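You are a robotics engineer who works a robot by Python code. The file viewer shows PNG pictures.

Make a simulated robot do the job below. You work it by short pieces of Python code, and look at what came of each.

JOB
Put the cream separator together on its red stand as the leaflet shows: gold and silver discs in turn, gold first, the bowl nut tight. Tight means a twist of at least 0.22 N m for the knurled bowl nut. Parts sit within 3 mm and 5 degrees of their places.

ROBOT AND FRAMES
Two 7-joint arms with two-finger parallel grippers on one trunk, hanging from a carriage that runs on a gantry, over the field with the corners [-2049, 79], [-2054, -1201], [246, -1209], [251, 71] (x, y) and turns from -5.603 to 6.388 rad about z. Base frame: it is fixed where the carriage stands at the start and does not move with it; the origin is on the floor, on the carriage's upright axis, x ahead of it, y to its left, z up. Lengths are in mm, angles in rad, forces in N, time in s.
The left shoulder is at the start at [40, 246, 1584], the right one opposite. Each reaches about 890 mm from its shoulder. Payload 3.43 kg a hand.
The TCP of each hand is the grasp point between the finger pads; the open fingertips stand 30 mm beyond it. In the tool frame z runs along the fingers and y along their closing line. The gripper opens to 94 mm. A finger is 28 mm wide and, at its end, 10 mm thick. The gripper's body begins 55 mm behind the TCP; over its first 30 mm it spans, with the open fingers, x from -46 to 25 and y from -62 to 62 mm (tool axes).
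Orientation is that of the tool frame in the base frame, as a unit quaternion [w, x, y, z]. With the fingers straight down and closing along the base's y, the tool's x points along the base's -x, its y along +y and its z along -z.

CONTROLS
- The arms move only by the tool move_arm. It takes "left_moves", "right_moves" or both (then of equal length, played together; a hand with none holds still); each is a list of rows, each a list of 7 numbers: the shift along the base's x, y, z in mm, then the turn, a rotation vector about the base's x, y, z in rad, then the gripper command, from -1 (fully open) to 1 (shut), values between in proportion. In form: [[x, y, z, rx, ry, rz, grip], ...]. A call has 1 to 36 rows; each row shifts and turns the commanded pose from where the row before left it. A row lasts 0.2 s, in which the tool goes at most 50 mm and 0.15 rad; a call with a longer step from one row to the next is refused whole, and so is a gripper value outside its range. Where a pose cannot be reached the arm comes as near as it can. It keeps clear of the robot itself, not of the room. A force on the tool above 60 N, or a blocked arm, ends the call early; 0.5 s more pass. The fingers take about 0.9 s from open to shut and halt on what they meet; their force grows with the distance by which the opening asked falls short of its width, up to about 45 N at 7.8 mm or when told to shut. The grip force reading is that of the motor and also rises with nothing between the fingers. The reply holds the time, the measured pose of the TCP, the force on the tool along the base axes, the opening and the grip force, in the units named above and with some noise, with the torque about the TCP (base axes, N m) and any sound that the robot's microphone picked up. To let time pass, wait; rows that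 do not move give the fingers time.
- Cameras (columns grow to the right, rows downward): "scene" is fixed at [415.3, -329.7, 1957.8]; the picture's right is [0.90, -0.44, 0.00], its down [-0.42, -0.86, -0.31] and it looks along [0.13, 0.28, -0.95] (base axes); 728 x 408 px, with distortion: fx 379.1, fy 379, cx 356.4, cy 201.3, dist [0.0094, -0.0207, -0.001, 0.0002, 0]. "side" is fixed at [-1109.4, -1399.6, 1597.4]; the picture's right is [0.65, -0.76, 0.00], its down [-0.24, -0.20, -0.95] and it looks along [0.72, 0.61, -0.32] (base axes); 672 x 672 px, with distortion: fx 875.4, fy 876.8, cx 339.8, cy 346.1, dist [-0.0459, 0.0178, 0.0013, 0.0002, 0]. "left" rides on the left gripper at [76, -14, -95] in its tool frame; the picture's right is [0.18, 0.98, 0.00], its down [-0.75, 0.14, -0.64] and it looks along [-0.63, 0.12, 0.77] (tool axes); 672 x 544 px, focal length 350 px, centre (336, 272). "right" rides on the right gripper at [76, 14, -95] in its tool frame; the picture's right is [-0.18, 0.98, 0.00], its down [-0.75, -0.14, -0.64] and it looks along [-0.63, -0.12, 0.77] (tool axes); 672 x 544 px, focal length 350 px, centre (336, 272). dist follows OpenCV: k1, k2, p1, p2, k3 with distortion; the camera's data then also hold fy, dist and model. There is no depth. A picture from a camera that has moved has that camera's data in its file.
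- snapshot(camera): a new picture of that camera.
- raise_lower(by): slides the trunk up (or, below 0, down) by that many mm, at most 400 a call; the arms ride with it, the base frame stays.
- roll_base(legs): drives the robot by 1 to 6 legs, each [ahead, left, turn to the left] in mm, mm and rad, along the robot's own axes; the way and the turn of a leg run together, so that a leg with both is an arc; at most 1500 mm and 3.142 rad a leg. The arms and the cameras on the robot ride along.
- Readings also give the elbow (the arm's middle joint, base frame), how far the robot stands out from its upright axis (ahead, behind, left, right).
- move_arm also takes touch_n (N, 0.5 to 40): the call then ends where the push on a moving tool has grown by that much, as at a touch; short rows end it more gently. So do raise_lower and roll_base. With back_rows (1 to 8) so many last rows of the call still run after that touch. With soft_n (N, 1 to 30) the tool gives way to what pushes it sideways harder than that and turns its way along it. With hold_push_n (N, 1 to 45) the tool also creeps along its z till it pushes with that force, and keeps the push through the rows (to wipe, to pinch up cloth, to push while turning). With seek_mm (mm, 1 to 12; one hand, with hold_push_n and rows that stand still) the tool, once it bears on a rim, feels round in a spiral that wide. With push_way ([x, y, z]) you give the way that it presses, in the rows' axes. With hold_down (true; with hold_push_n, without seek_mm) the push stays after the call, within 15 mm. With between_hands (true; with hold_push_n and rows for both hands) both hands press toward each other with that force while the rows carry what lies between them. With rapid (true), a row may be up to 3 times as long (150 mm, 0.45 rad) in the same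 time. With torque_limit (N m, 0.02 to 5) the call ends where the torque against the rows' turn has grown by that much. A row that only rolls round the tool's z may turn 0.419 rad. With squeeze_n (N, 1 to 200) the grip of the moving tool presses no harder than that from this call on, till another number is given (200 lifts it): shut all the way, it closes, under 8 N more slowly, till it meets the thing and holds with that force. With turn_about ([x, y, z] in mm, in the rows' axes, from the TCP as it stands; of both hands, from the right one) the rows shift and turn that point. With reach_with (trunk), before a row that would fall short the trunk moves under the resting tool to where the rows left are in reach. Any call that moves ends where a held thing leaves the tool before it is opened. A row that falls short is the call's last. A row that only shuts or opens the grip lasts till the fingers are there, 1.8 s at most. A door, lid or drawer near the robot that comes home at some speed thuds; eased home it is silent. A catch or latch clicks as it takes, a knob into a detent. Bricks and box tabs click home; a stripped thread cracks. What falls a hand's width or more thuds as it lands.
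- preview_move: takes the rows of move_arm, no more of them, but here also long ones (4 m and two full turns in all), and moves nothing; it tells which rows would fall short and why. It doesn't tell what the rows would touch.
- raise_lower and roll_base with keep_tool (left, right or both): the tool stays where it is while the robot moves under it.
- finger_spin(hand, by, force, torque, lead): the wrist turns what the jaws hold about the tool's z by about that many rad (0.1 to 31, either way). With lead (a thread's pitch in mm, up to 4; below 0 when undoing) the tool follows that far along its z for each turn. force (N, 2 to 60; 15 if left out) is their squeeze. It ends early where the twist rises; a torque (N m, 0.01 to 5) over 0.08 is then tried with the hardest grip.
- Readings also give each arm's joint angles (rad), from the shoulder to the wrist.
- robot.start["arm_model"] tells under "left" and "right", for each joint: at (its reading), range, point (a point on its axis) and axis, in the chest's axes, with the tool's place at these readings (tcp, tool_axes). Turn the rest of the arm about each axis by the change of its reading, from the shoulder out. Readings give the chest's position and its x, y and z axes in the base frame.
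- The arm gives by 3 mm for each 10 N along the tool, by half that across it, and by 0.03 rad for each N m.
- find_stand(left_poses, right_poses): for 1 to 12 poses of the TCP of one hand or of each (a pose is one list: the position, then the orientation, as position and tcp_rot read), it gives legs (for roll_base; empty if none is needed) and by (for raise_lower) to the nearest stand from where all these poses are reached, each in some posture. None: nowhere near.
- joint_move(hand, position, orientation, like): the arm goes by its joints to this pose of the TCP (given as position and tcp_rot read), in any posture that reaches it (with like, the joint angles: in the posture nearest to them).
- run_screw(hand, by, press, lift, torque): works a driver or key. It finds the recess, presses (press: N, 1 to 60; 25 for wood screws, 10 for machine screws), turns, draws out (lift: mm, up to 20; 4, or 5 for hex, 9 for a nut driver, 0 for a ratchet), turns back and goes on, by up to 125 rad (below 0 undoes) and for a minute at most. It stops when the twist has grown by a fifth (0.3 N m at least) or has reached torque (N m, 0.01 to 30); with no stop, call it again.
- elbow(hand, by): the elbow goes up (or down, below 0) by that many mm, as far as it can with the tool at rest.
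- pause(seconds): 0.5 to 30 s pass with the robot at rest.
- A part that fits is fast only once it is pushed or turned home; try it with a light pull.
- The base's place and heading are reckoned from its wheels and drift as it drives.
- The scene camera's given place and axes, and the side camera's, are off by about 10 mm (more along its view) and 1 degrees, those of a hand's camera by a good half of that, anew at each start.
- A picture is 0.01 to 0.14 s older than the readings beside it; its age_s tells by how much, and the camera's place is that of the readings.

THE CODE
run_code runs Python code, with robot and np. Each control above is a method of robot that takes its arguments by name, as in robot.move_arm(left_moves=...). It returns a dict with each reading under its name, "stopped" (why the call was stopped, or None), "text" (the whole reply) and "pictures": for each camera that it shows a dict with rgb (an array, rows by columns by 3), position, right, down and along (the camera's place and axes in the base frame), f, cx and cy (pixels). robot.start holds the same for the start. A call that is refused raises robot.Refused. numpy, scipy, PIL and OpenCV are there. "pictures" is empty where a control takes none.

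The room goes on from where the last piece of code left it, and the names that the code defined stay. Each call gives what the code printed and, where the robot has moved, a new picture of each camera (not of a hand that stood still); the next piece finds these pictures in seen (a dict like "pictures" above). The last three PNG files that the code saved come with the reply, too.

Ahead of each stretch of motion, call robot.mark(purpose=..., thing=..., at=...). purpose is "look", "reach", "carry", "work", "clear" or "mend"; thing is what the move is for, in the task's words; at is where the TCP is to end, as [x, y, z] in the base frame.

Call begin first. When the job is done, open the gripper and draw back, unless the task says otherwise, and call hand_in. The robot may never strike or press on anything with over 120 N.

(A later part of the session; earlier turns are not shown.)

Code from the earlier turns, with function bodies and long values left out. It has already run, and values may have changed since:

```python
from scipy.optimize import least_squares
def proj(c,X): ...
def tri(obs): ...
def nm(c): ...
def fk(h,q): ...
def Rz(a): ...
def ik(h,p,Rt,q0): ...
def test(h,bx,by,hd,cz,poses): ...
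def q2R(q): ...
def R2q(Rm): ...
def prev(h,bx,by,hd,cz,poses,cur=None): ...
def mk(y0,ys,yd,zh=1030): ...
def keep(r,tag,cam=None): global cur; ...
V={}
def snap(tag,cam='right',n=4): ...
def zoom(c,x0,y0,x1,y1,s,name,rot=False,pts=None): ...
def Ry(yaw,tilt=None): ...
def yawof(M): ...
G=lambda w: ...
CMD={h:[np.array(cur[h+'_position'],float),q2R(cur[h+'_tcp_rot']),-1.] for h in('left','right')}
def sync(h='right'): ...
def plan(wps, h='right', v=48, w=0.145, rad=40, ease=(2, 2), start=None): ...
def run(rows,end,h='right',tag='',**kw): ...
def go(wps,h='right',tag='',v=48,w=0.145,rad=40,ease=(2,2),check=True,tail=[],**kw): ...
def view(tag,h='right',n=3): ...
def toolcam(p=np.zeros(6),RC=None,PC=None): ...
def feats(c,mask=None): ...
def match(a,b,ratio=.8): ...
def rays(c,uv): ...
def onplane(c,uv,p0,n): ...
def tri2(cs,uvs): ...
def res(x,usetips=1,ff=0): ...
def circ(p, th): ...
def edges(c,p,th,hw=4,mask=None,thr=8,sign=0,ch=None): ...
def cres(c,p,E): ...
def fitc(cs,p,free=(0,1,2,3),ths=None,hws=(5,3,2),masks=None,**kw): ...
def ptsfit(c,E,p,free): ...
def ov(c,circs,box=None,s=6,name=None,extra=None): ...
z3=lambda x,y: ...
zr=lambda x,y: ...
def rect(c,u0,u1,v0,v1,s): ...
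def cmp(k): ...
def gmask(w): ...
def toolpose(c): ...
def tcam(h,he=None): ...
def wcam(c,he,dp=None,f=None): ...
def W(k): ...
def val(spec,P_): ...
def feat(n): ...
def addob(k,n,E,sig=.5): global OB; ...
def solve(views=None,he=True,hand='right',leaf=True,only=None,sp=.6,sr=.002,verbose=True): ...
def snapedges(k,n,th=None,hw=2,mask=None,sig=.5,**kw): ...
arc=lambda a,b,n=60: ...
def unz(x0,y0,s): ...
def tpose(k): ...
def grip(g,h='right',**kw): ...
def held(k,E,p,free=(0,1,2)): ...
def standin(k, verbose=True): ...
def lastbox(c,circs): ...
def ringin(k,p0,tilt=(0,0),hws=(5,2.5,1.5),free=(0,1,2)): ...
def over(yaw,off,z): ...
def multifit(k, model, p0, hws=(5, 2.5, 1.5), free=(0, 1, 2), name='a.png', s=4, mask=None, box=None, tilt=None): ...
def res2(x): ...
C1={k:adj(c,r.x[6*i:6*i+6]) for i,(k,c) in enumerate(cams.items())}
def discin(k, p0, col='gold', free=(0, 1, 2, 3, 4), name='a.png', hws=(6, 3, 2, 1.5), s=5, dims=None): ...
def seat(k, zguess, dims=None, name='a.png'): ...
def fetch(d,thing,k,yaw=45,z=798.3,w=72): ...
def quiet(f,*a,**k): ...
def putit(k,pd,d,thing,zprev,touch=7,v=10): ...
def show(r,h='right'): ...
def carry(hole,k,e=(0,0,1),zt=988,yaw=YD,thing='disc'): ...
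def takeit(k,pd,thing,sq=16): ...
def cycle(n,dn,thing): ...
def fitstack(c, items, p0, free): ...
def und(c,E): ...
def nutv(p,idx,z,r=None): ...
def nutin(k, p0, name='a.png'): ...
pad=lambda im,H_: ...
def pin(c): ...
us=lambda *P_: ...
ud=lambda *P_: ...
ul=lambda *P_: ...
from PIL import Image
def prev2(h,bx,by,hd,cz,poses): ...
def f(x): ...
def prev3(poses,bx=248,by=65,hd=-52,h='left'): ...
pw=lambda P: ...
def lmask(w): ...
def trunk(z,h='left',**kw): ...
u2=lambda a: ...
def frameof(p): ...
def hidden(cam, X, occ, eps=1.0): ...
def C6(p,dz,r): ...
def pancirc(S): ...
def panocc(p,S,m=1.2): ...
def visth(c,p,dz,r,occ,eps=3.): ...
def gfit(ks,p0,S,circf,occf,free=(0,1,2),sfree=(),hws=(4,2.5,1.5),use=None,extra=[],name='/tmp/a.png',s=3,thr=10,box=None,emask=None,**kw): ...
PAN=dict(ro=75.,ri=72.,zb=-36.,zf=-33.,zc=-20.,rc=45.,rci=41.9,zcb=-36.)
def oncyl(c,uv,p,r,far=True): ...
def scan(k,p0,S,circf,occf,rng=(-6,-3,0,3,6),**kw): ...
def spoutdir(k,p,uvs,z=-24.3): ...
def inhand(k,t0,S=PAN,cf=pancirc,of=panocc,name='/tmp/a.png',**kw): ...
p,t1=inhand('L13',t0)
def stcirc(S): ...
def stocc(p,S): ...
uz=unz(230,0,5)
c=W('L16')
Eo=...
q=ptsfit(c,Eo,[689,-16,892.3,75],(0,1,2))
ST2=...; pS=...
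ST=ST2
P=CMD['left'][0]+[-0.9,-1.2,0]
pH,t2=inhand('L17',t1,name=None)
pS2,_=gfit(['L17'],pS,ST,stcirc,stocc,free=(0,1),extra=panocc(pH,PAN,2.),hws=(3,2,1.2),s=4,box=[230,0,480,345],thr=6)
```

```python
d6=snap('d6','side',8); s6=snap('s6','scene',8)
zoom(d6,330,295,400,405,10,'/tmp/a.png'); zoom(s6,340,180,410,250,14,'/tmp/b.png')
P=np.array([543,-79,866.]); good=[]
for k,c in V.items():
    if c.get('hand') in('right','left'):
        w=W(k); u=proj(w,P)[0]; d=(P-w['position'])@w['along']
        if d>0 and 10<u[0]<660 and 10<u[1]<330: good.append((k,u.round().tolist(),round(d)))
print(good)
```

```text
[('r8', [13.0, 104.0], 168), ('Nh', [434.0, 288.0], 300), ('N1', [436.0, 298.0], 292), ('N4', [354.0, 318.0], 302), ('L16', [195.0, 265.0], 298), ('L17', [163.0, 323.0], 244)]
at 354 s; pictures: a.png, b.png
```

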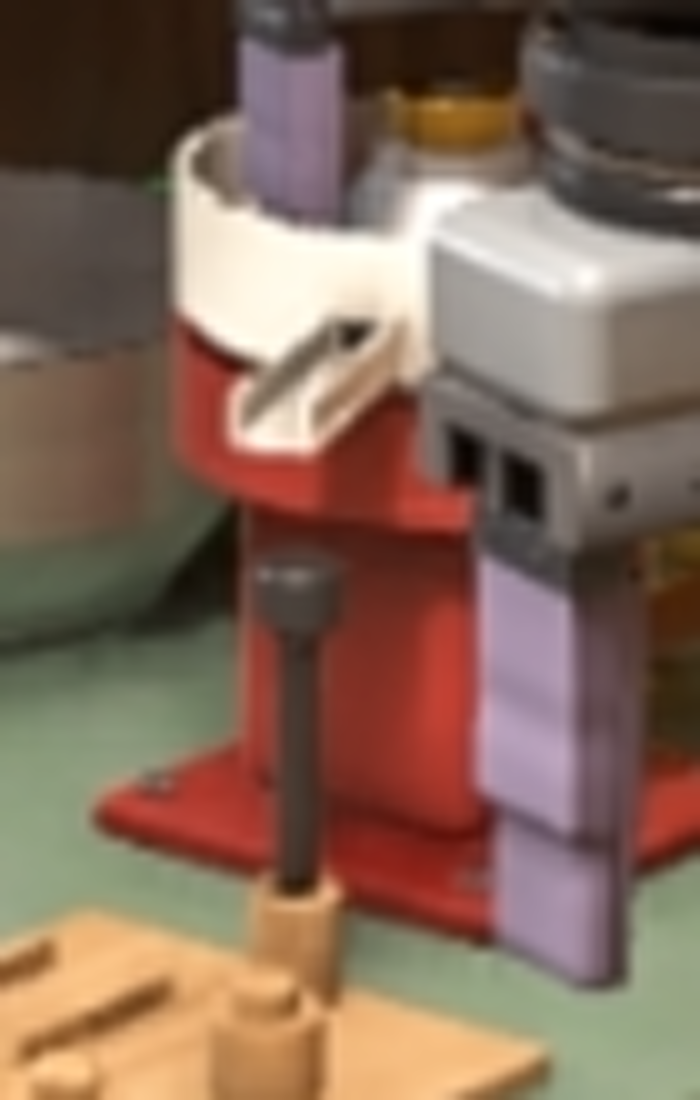

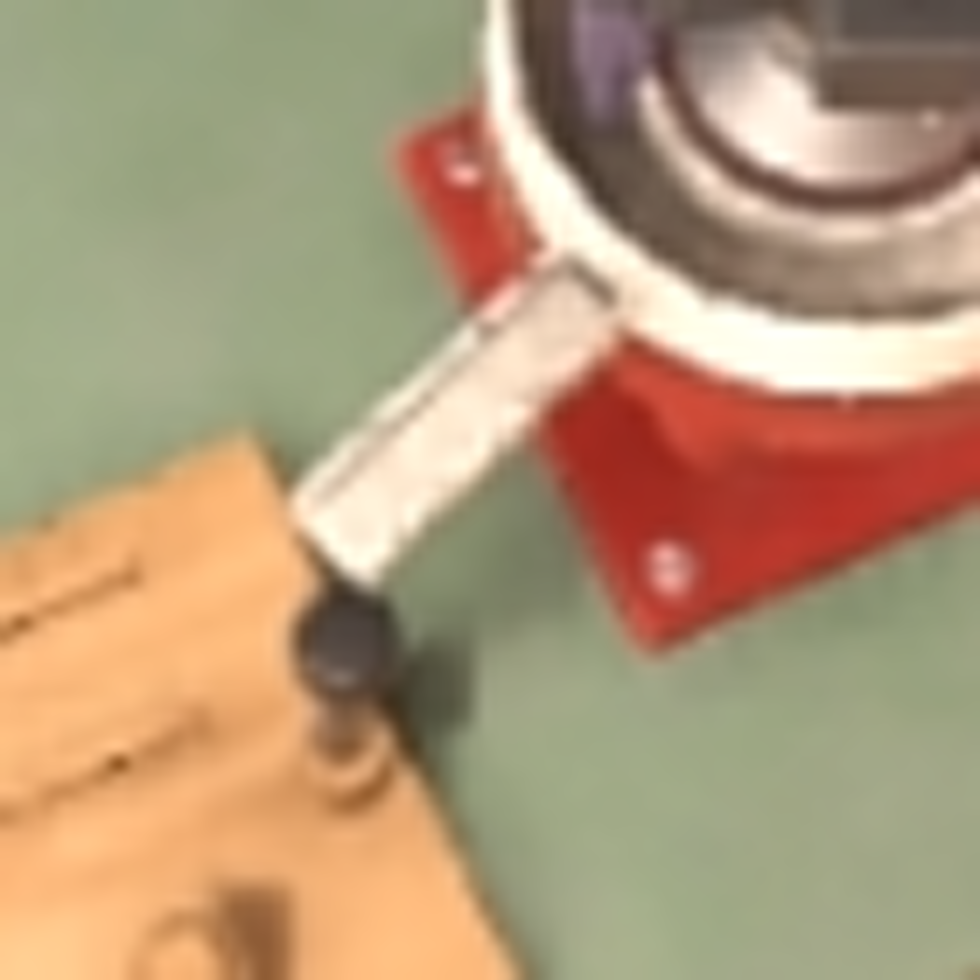

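```python
S_,D_=C1['S'],C1['D']; ud=unz(330,295,10); us=unz(340,180,14)
for n,a,b in [('tip L top',(232,400),(290,508)),('tip R top',(312,405),(368,588)),('knob top',(300,570),(349,637)),('holder top',(297,888),(345,757))]:
    X,res=tri([(D_,np.array(ud(a)[0])),(S_,np.array(us(b)[0]))]); d=X-[690.5,-15,0]; print(n,X.round(1),res.round(2),'r %.1f ang %.1f'%(np.hypot(*d[:2]),np.degrees(np.arctan2(d[1],d[0]))%360))
for v in(447,630,1005): 
    print(v,[ (z,proj(D_,[543,-76,z])[0].round(1)) for z in np.arange(750,915,1.) if abs(proj(D_,[543,-76,z])[0][1]-ud((300,v))[0][1])<.2])
ov(W('r8'),[(543,-79,875,11.5),(543,-79,858,11.5),(543,-79,784,11)],box=[0,0,160,220],s=5,name='/tmp/a.png')
zoom(V['r1'],240,70,480,230,6,'/tmp/b.png',rot=True)
```

```text
tip L top [542.7 -59.9 917.5] [ 0.18  0.03 -0.18 -0.1 ] r 154.5 ang 196.9
tip R top [549.3 -81.8 919. ] [ 0.46  0.06 -0.45 -0.26] r 156.2 ang 205.3
knob top [546.8 -79.7 874.8] [ 0.24  0.03 -0.24 -0.14] r 157.6 ang 204.2
holder top [543.1 -83.7 789.4] [ 0.54  0.07 -0.58 -0.33] r 162.6 ang 205.0
447 [(np.float64(908.0), array([357.9, 339.3]))]
630 [(np.float64(859.0), array([357.7, 357.5]))]
1005 [(np.float64(755.0), array([357.3, 395.1]))]
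at 354 s; pictures: a.png, b.png
```

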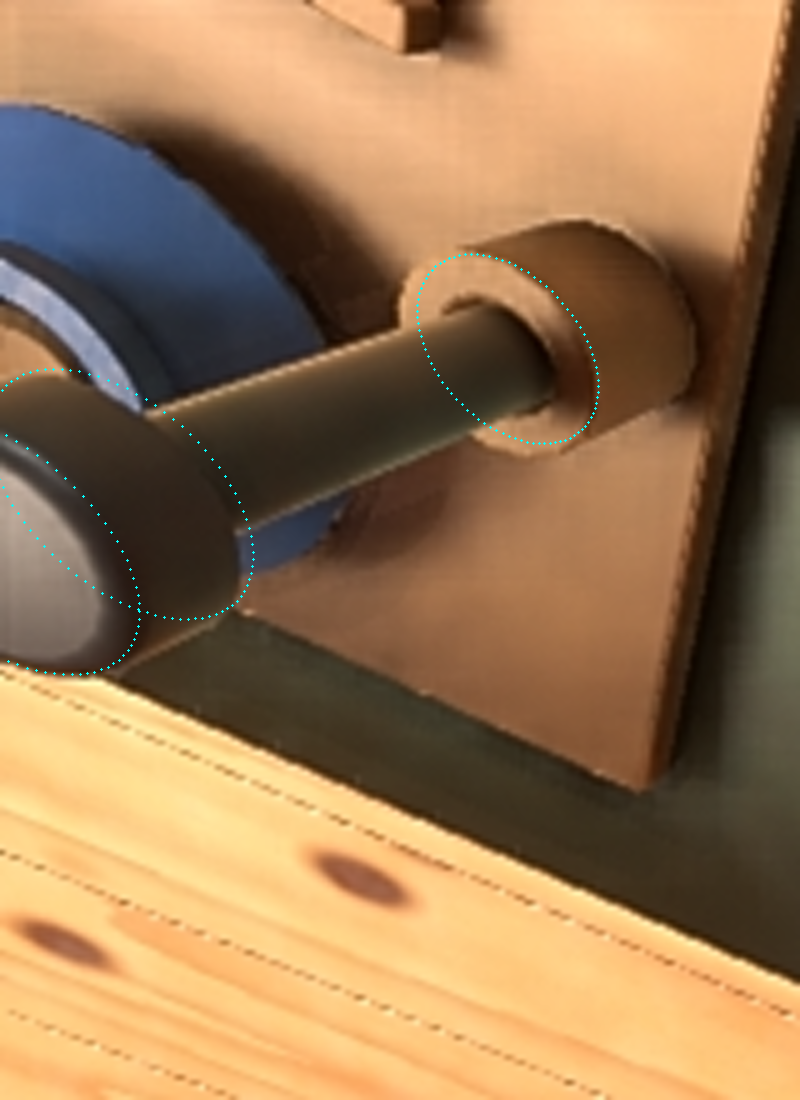

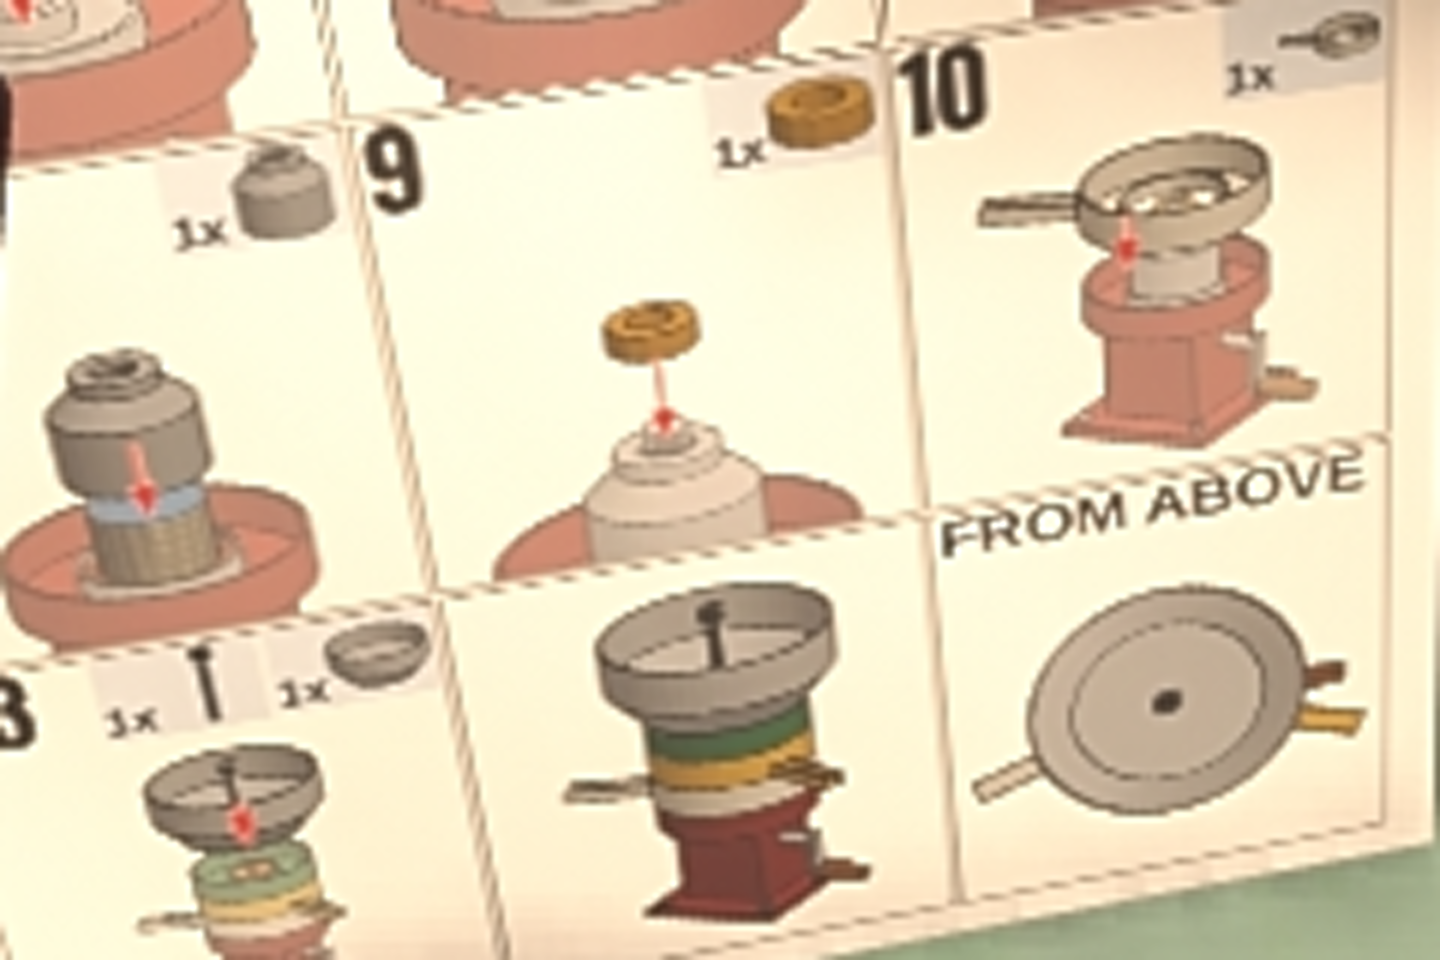

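```python
sync('right'); print(CMD['right'], cur['right_elbow'])
for yw in(20,50,-10):
    print(yw,prev3([((470,-140,1000),yw,1548),((544,-79,930),yw,1548),((544,-79,885),yw,1548),((544,-79,950),yw,1548),((330,-300,1080),yw,1548)],220.8,54.2,-48.4,'right'))
for cz in(1520,1560,1600):
    print(cz,prev3([((330,-300,1120),20,cz),((520,-140,1250),20,cz),((600,-80,1250),20,cz)],220.8,54.2,-48.4,'right'))
```

```text
[array([  46.7, -569.8, 1076.9]), array([[-0.313, -0.95 ,  0.014],
       [-0.95 ,  0.313,  0.005],
       [-0.009, -0.011, -1.   ]]), -0.11914893617021272] [-144.5, -389.4, 1461.4]
20 right hand would fall short: row 2, 3, 4 (row 2: the arm would meet the robot's body; short by 5.0 mm and 0.0 rad; another posture of the arm reaches the last pose; with reach_with the robot looks for a place from which the rows are in reach)
50 right hand would fall short: row 2, 3, 4 (row 2: the arm would meet the robot's body; short by 5.0 mm and 0.0 rad; another posture of the arm reaches the last pose; with reach_with the robot looks for a place from which the rows are in reach)
-10 right hand would fall short: row 2, 3, 4 (row 2: the arm would meet the robot's body; short by 5.0 mm and 0.0 rad; another posture of the arm reaches the last pose; with reach_with the robot looks for a place from which the rows are in reach)
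1520 every row is in reach
1560 every row is in reach
1600 every row is in reach
at 354 s; pictures: scene, side
```

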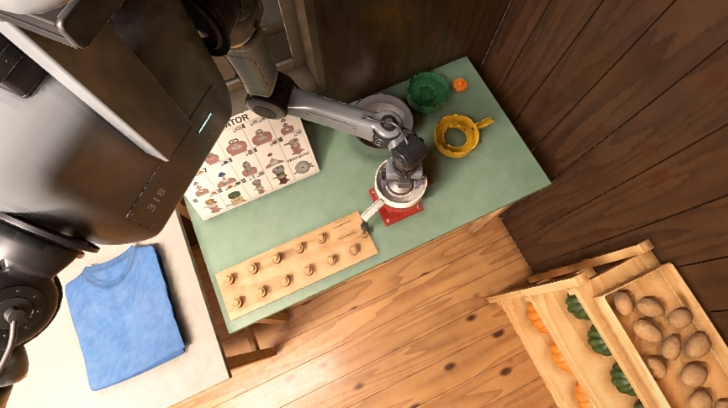

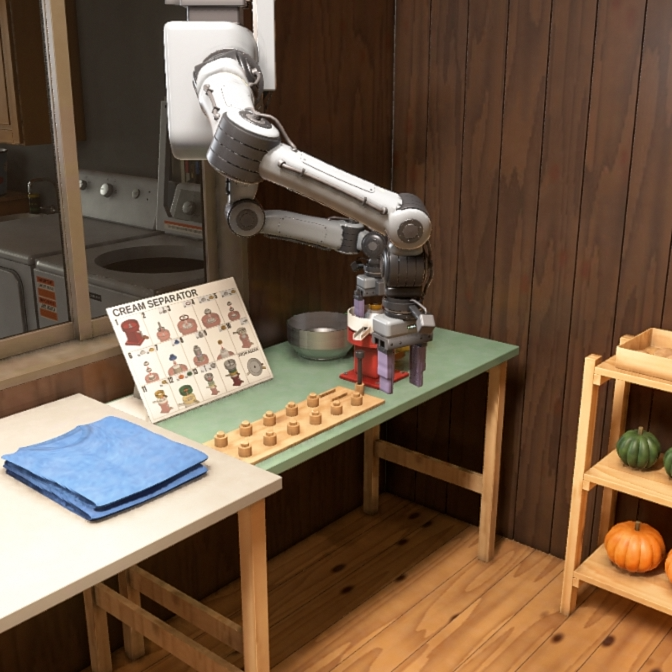

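```python
def Rt_(yaw,lean):  # lean>0: the wrist leans toward the camera's side
    return Ry(yaw,u2(yaw+90)*np.radians(-lean))
print(Rt_(20,12)[:,2])
def plan2(wl,wr,kl={},kr={}):
    a,ea=plan(wl,'left',**kl); b,eb=plan(wr,'right',**kr); n=max(len(a),len(b))
    a=a+[[0,0,0,0,0,0,ea[2]]]*(n-len(a)); b=b+[[0,0,0,0,0,0,eb[2]]]*(n-len(b)); return a,b,ea,eb
KN=np.array([544,-79,867.])
for yw,ln in[(20,0),(20,10),(20,15),(20,20),(10,15)]:
    R_=Rt_(yw,ln); zt=R_[:,2]; Gp=KN-zt*20
    a,b,ea,eb=plan2([(CMD['left'][0],Ry(-140),None)],[((430,-170,1020),R_,G(44)),(Gp+[0,0,42],None,None),(Gp+[0,0,-2],None,None)],dict(w=.06),dict(rad=[90,10],ease=(2,3)))
    print(yw,ln,len(a),robot.preview_move(left_moves=a,right_moves=b)['text'])
```

```text
[ 0.195  0.071 -0.978]
20 0 19 right hand would fall short: row 17, 18, 19 (row 17: the arm would meet the robot's body; short by 12.0 mm and 0.0 rad; the last pose is in reach with the trunk moved by -100.0 mm; with reach_with the robot looks for a place from which the rows are in reach)
20 10 19 every row is in reach
20 15 19 every row is in reach
20 20 19 every row is in reach
10 15 19 every row is in reach
at 354 s; pictures: scene, side
```

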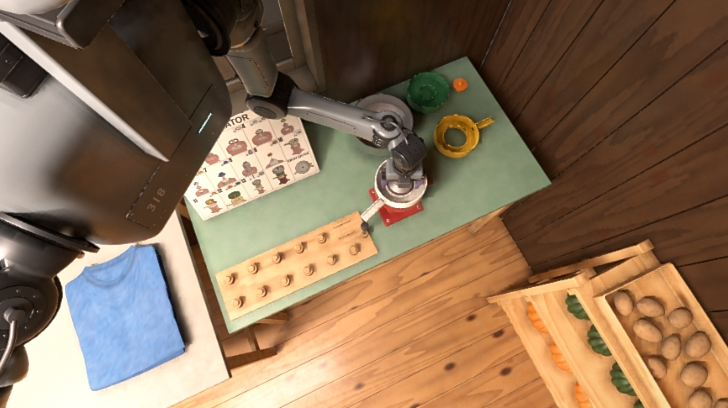

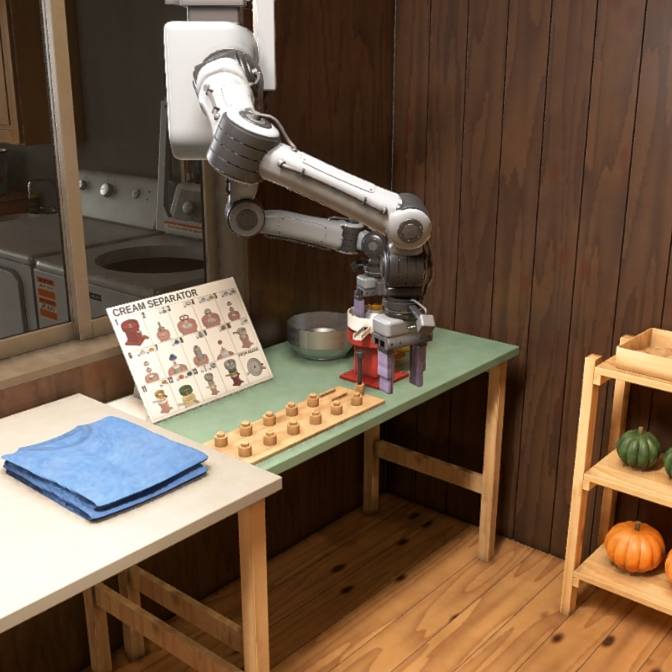

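```python
RP=Rt_(20,15); zt=RP[:,2]; KN=np.array([543.5,-80,867.]); Gp=KN-zt*20
robot.mark(purpose='reach',thing='black plug',at=Gp.round(1).tolist())
a,b,ea,eb=plan2([(CMD['left'][0],Ry(-140),None)],[((430,-170,1020),RP,G(44)),(Gp+[0,0,42],None,None)],dict(w=.06),dict(rad=[90],ease=(2,4)))
assert 'every row' in robot.preview_move(left_moves=a,right_moves=b)['text']
r=keep(robot.move_arm(left_moves=a,right_moves=b,squeeze_n=200),'pl'); CMD['left']=ea; CMD['right']=eb; show(r,'left'); show(r,'right')
c=view('P1','right'); cmp('P1')
ov(W('P1'),[(543.5,-80,875,11.5),(543.5,-80,858,11.5),(543.5,-80,787,11.5)],s=6,name='/tmp/a.png')
```

```text
t 358.3 stop None | p [689.9, -16.9, 938.2] yaw -139.9 z [0.0, -0.006, -1.0] F [0.0, -0.9, -1.3] T [-0.01, -0.02, 0.0] w 86.8 gf 22.5 chest z 1550.4
t 358.3 stop None | p [539.9, -81.6, 929.2] yaw 20.0 z [0.242, 0.089, -0.966] F [-0.5, -0.1, -0.6] T [-0.01, 0.03, 0.05] w 44.8 gf 0.0 chest z 1550.4
P1 cam-pose [539.278 -80.876 929.024] cmd-cam [-0.642 -0.895 -0.705] read-cam [ 0.622 -0.724  0.176] rot cmd-cam [ 0.869 -0.611 -0.221] rot read-cam [ 1.394  0.474 -0.297]
at 358 s; pictures: scene, right, left, side, a.png
```

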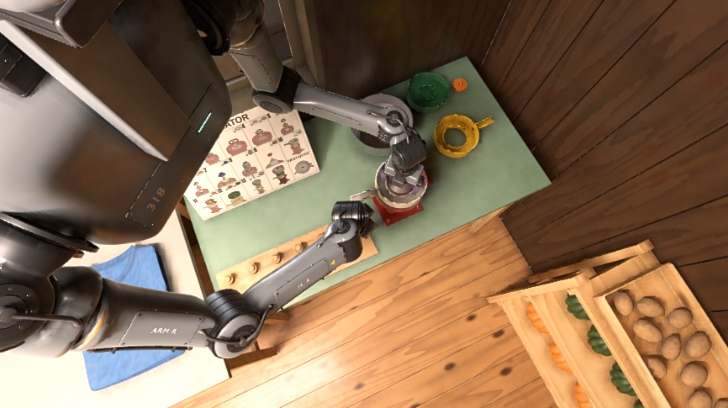

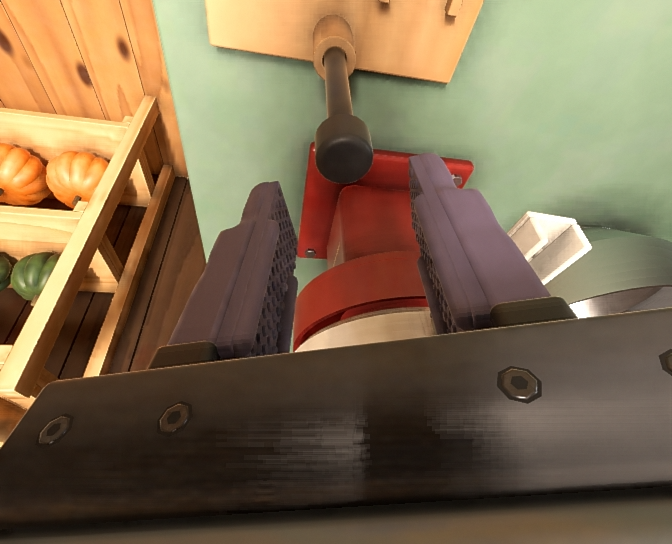

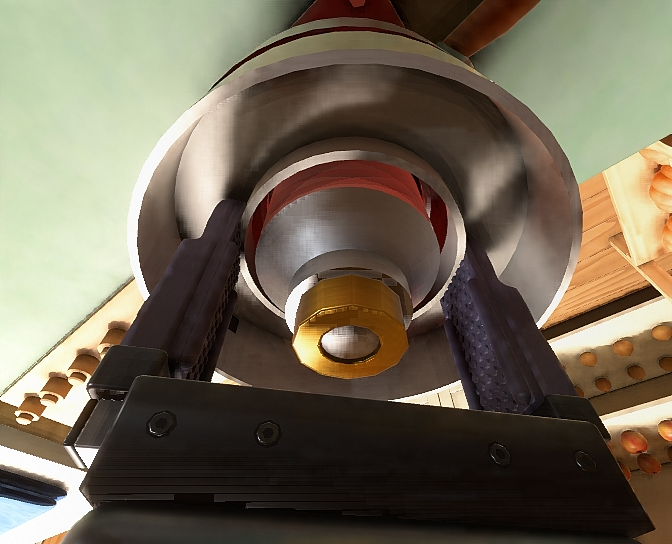

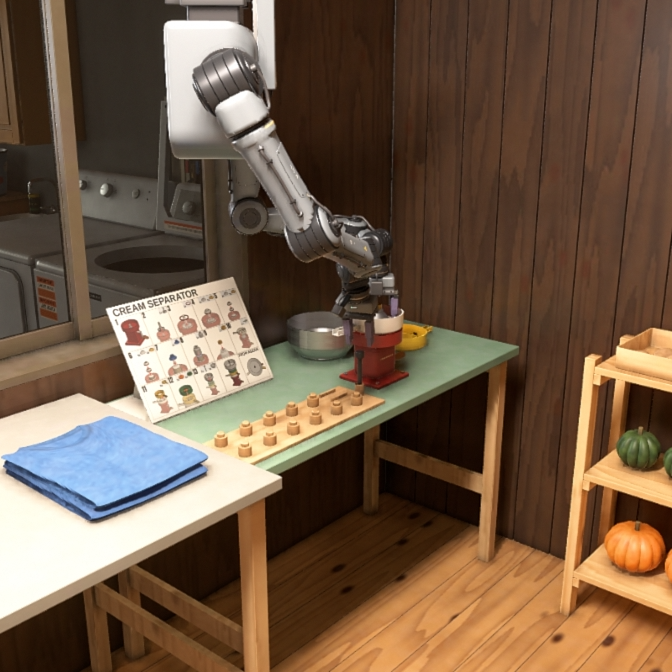

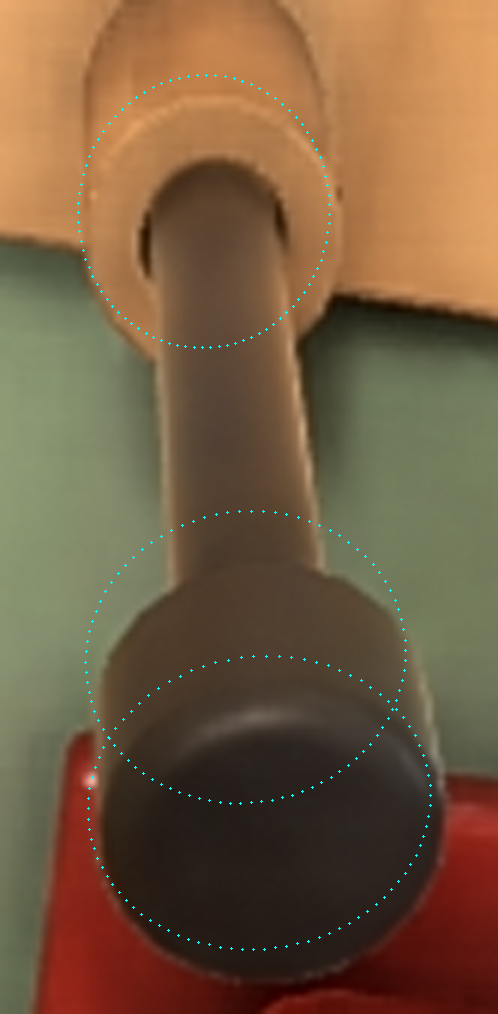

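```python
im=V['P1']['rgb'].astype(float); g=(255*(im/255)**.6).astype(np.uint8)
zoom(g,300,5,390,195,7,'/tmp/a.png')
im=V['r8']['rgb'].astype(float); g=(255*(im/255)**.6).astype(np.uint8)
zoom(g,0,30,150,150,8,'/tmp/b.png')
```

```text
at 358 s; pictures: a.png, b.png
```

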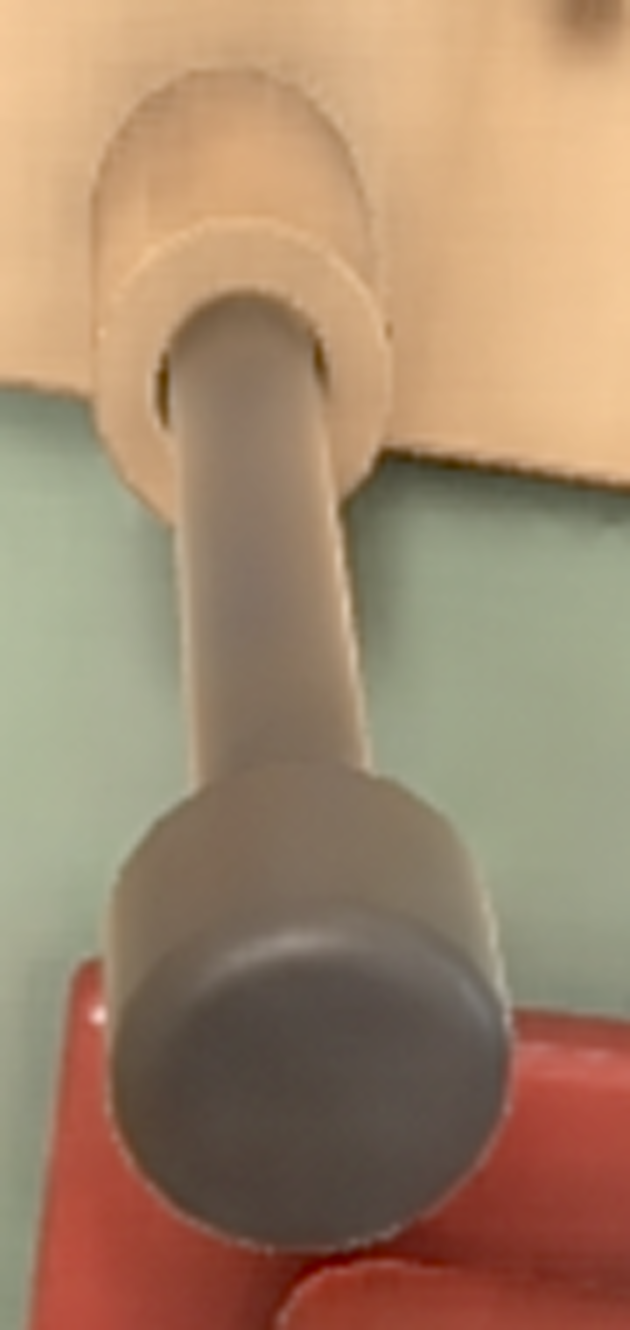

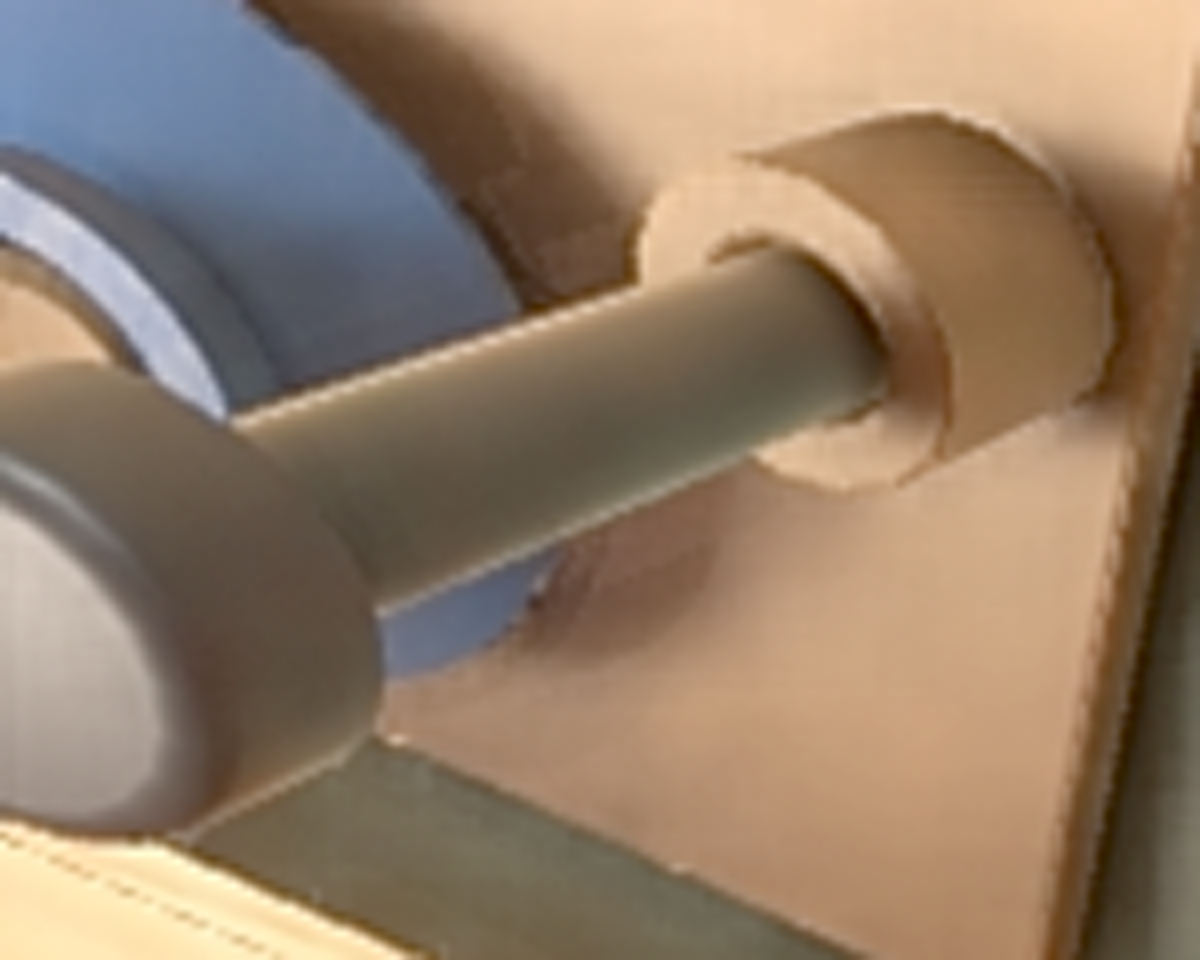

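```python
ua=unz(300,5,7); ub=unz(0,30,8); ca=W('P1'); cb=W('r8')
OBS=[(ca,'kt',ua((110,1080),(130,1160),(200,1228),(300,1252),(400,1228),(470,1168),(511,1070),(470,965),(400,920),(300,908),(200,935),(130,1000))),
 (ca,'kb',ua((125,865),(160,815),(220,775),(300,757),(380,772),(450,828))),
 (ca,'ht',ua((100,330),(150,252),(240,214),(330,245),(388,330),(385,440),(345,508),(165,522),(110,450))),
 (ca,'hi',ua((155,385),(178,325),(240,291),(300,315),(330,370))),
 (ca,'hb',ua((95,190),(140,105),(230,66),(310,98),(365,185))),
 (cb,'kb',ub((100,365),(200,412),(280,475),(350,560),(384,660),(378,715))),
 (cb,'kt',ub((30,830),(100,838),(170,822),(215,760),(210,670),(160,570),(80,485),(10,445))),
 (cb,'ht',ub((636,255),(665,185),(740,158),(830,190),(910,265),(950,370),(935,455),(850,492),(770,470))),
 (cb,'hb',ub((900,113),(980,128),(1060,195),(1112,300),(1100,380))),
 (cb,'hi',ub((712,258),(760,238),(830,270),(885,345),(870,408)))]
def f(x):
    kx,ky,z1,z0,rk,hx,hy,zh,rh,ri,zb,sx,sy,sz=x; out=[]
    for c,n,E in OBS:
        s=np.array([sx,sy,sz]) if c is cb else np.zeros(3)
        al=(z0-zh)/(z1-zh)
        p={'kt':[kx,ky,z1,rk],'kb':[hx+(kx-hx)*al,hy+(ky-hy)*al,z0,rk],'ht':[hx,hy,zh,rh],'hi':[hx,hy,zh,ri],'hb':[hx,hy,zb,rh]}[n]
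        out.append(cres(c,np.array(p)+np.r_[s,0],np.array(E))/.5)
    return np.concatenate(out+[(np.array([sx,sy,sz])-[1,1,0])/1.2])
s=least_squares(f,[545,-79,873,858,11.5,544,-79,786,11,6.5,756,1,1,0],loss='soft_l1'); print(dict(zip('kx,ky,z1,z0,rk,hx,hy,zh,rh,ri,zb,sx,sy,sz'.split(','),s.x.round(1))),np.sqrt(np.mean(s.fun**2)))
PLG=s.x.copy()
```

```text
{'kx': np.float64(543.3), 'ky': np.float64(-79.4), 'z1': np.float64(878.3), 'z0': np.float64(864.2), 'rk': np.float64(11.5), 'hx': np.float64(543.6), 'hy': np.float64(-79.2), 'zh': np.float64(791.7), 'rh': np.float64(11.8), 'ri': np.float64(6.8), 'zb': np.float64(763.0), 'sx': np.float64(0.9), 'sy': np.float64(1.5), 'sz': np.float64(-1.6)} 0.9819510205724833
at 358 s; pictures: none, as the robot has not moved
```

```python
pt,Rt=tpose('P1'); off=CMD['right'][0]-pt
KN=np.array([543.3,-79.4,870.5]); Gp=KN-zt*21+0.5*off
go([(Gp+[0,0,15],None,None),(Gp,None,None)],'right',v=16,ease=(1,2),rad=5,touch_n=6)
if not cur['stopped']:
    grip(G(16.0),'right'); view('P2','right',2)
    robot.mark(purpose='carry',thing='black plug',at=[380,-420,1130])
    go([(Gp+[0,0,42],None,None)],'right',v=9,ease=(3,1))
    view('P3','right',2)
    a=zoom(V['P2'],270,20,430,260,4,None); b=zoom(V['P3'],270,20,430,260,4,None); Image.fromarray(np.hstack([a,b])).save('/tmp/a.png'); print(cur['right_elbow'])
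```

```text
t 360.3 stop None | p [537.2, -80.5, 891.5] yaw 20.0 z [0.244, 0.087, -0.966] F [0.3, 0.6, 0.5] T [0.0, -0.01, 0.0] w 44.8 gf 0.0 chest z 1550.4
t 361.6 stop None | p [537.1, -80.3, 891.8] yaw 20.0 z [0.242, 0.089, -0.966] F [-0.7, 0.6, -0.7] T [-0.02, 0.0, -0.01] w 22.2 gf 36.4 chest z 1550.4
t 363.4 stop None | p [538.3, -82.0, 931.8] yaw 19.9 z [0.243, 0.085, -0.966] F [0.6, -0.7, 0.6] T [0.02, 0.04, 0.03] w 22.2 gf 35.1 chest z 1550.4
[194.9, -226.8, 1250.0]
at 363 s; pictures: scene, right, side, a.png
```

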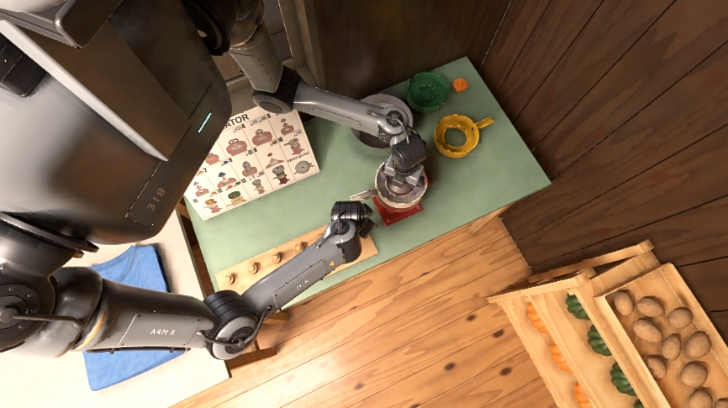

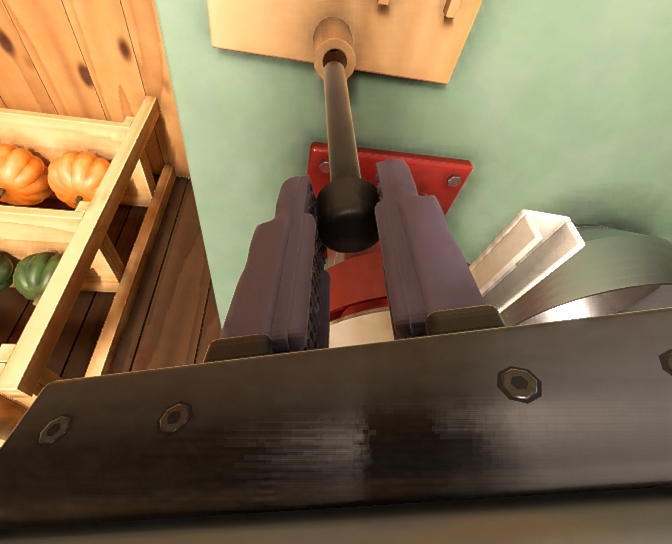

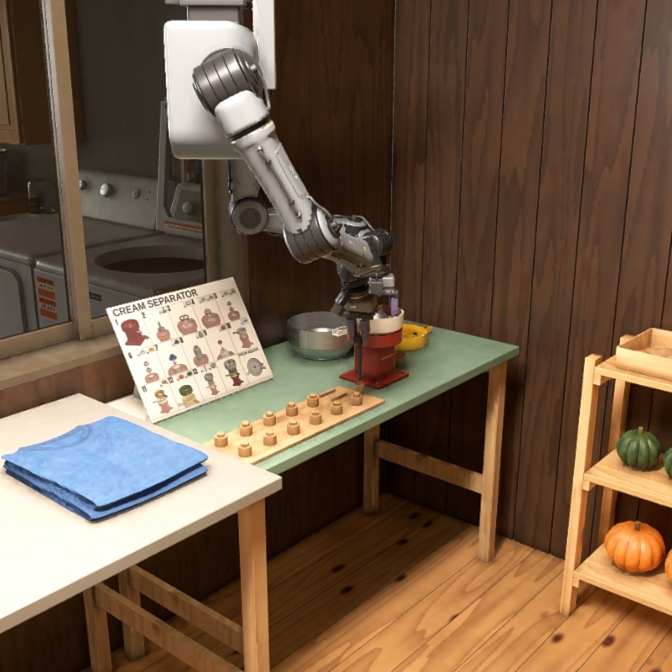

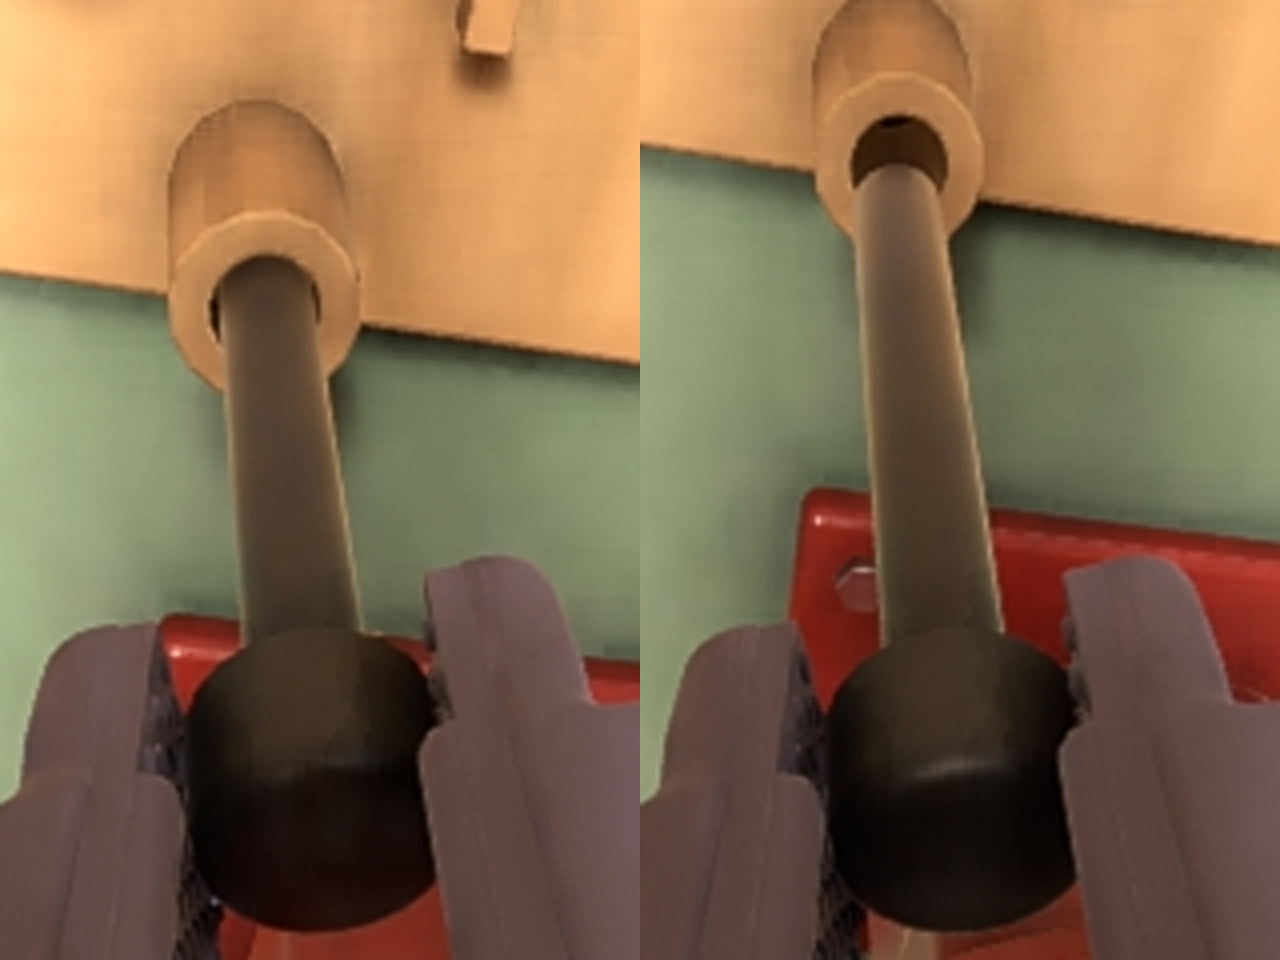

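```python
p=CMD['right'][0]
b,eb=plan([(p+[-4,-4,45],None,None),((380,-420,1130),None,None)],'right',v=30,rad=35,ease=(3,4))
a,ea=plan([(CMD['left'][0],Ry(-115.4),None)],'left',w=.06)
a=[[0,0,0,0,0,0,ea[2]]]*(len(b)-len(a))+a; print(len(a))
t=robot.preview_move(left_moves=a,right_moves=b)['text']; print(t); assert 'every row' in t
r=keep(robot.move_arm(left_moves=a,right_moves=b),'pl'); CMD['left']=ea; CMD['right']=eb; show(r,'left'); show(r,'right'); print(r['right_elbow'])
view('P4','right',2)
pH,t2=inhand('L18',t1,name=None)
pS2,ST3=gfit(['L18'],np.r_[pH[:2],893.5,0,0],ST,stcirc,stocc,free=(0,1,2),use=[0,2,4,5],extra=panocc(pH,PAN,2.),hws=(5,3,2,1.2),s=4,box=[230,0,480,380],thr=6)
print('stand - held',pS2[:3]-pH[:3])
```

```text
19
every row is in reach
t 367.5 stop None | p [690.0, -17.1, 938.2] yaw -115.3 z [0.003, -0.008, -1.0] F [0.3, 0.5, -0.3] T [0.01, 0.01, -0.02] w 86.8 gf 21.9 chest z 1550.9
t 367.5 stop None | p [378.6, -418.9, 1130.0] yaw 20.1 z [0.242, 0.089, -0.966] F [0.2, 0.2, -0.4] T [-0.01, -0.04, 0.0] w 22.2 gf 34.9 chest z 1550.9
[29.4, -437.0, 1402.8]
['L18'] p [689.82 -15.63 938.93] tilt deg [-0.55 -0.15] {} in tool [ 0.95  0.08 -0.67] med 0.22
    [(97, 0.2), (87, -0.3), (32, 0.1), (76, -0.3), (82, 0.1), (97, 0.0), (34, -0.1), (58, 0.2)]
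['L18'] p [689.05 -16.73 892.04] tilt deg [0. 0.] {} in tool [-0.11 -0.44 46.23] med 0.33
    [(7, 0.4), (9, 0.1), (83, -0.1), (131, -0.3)]
stand - held [ -0.775  -1.102 -46.895]
at 368 s; pictures: scene, right, left, side, a.png
```

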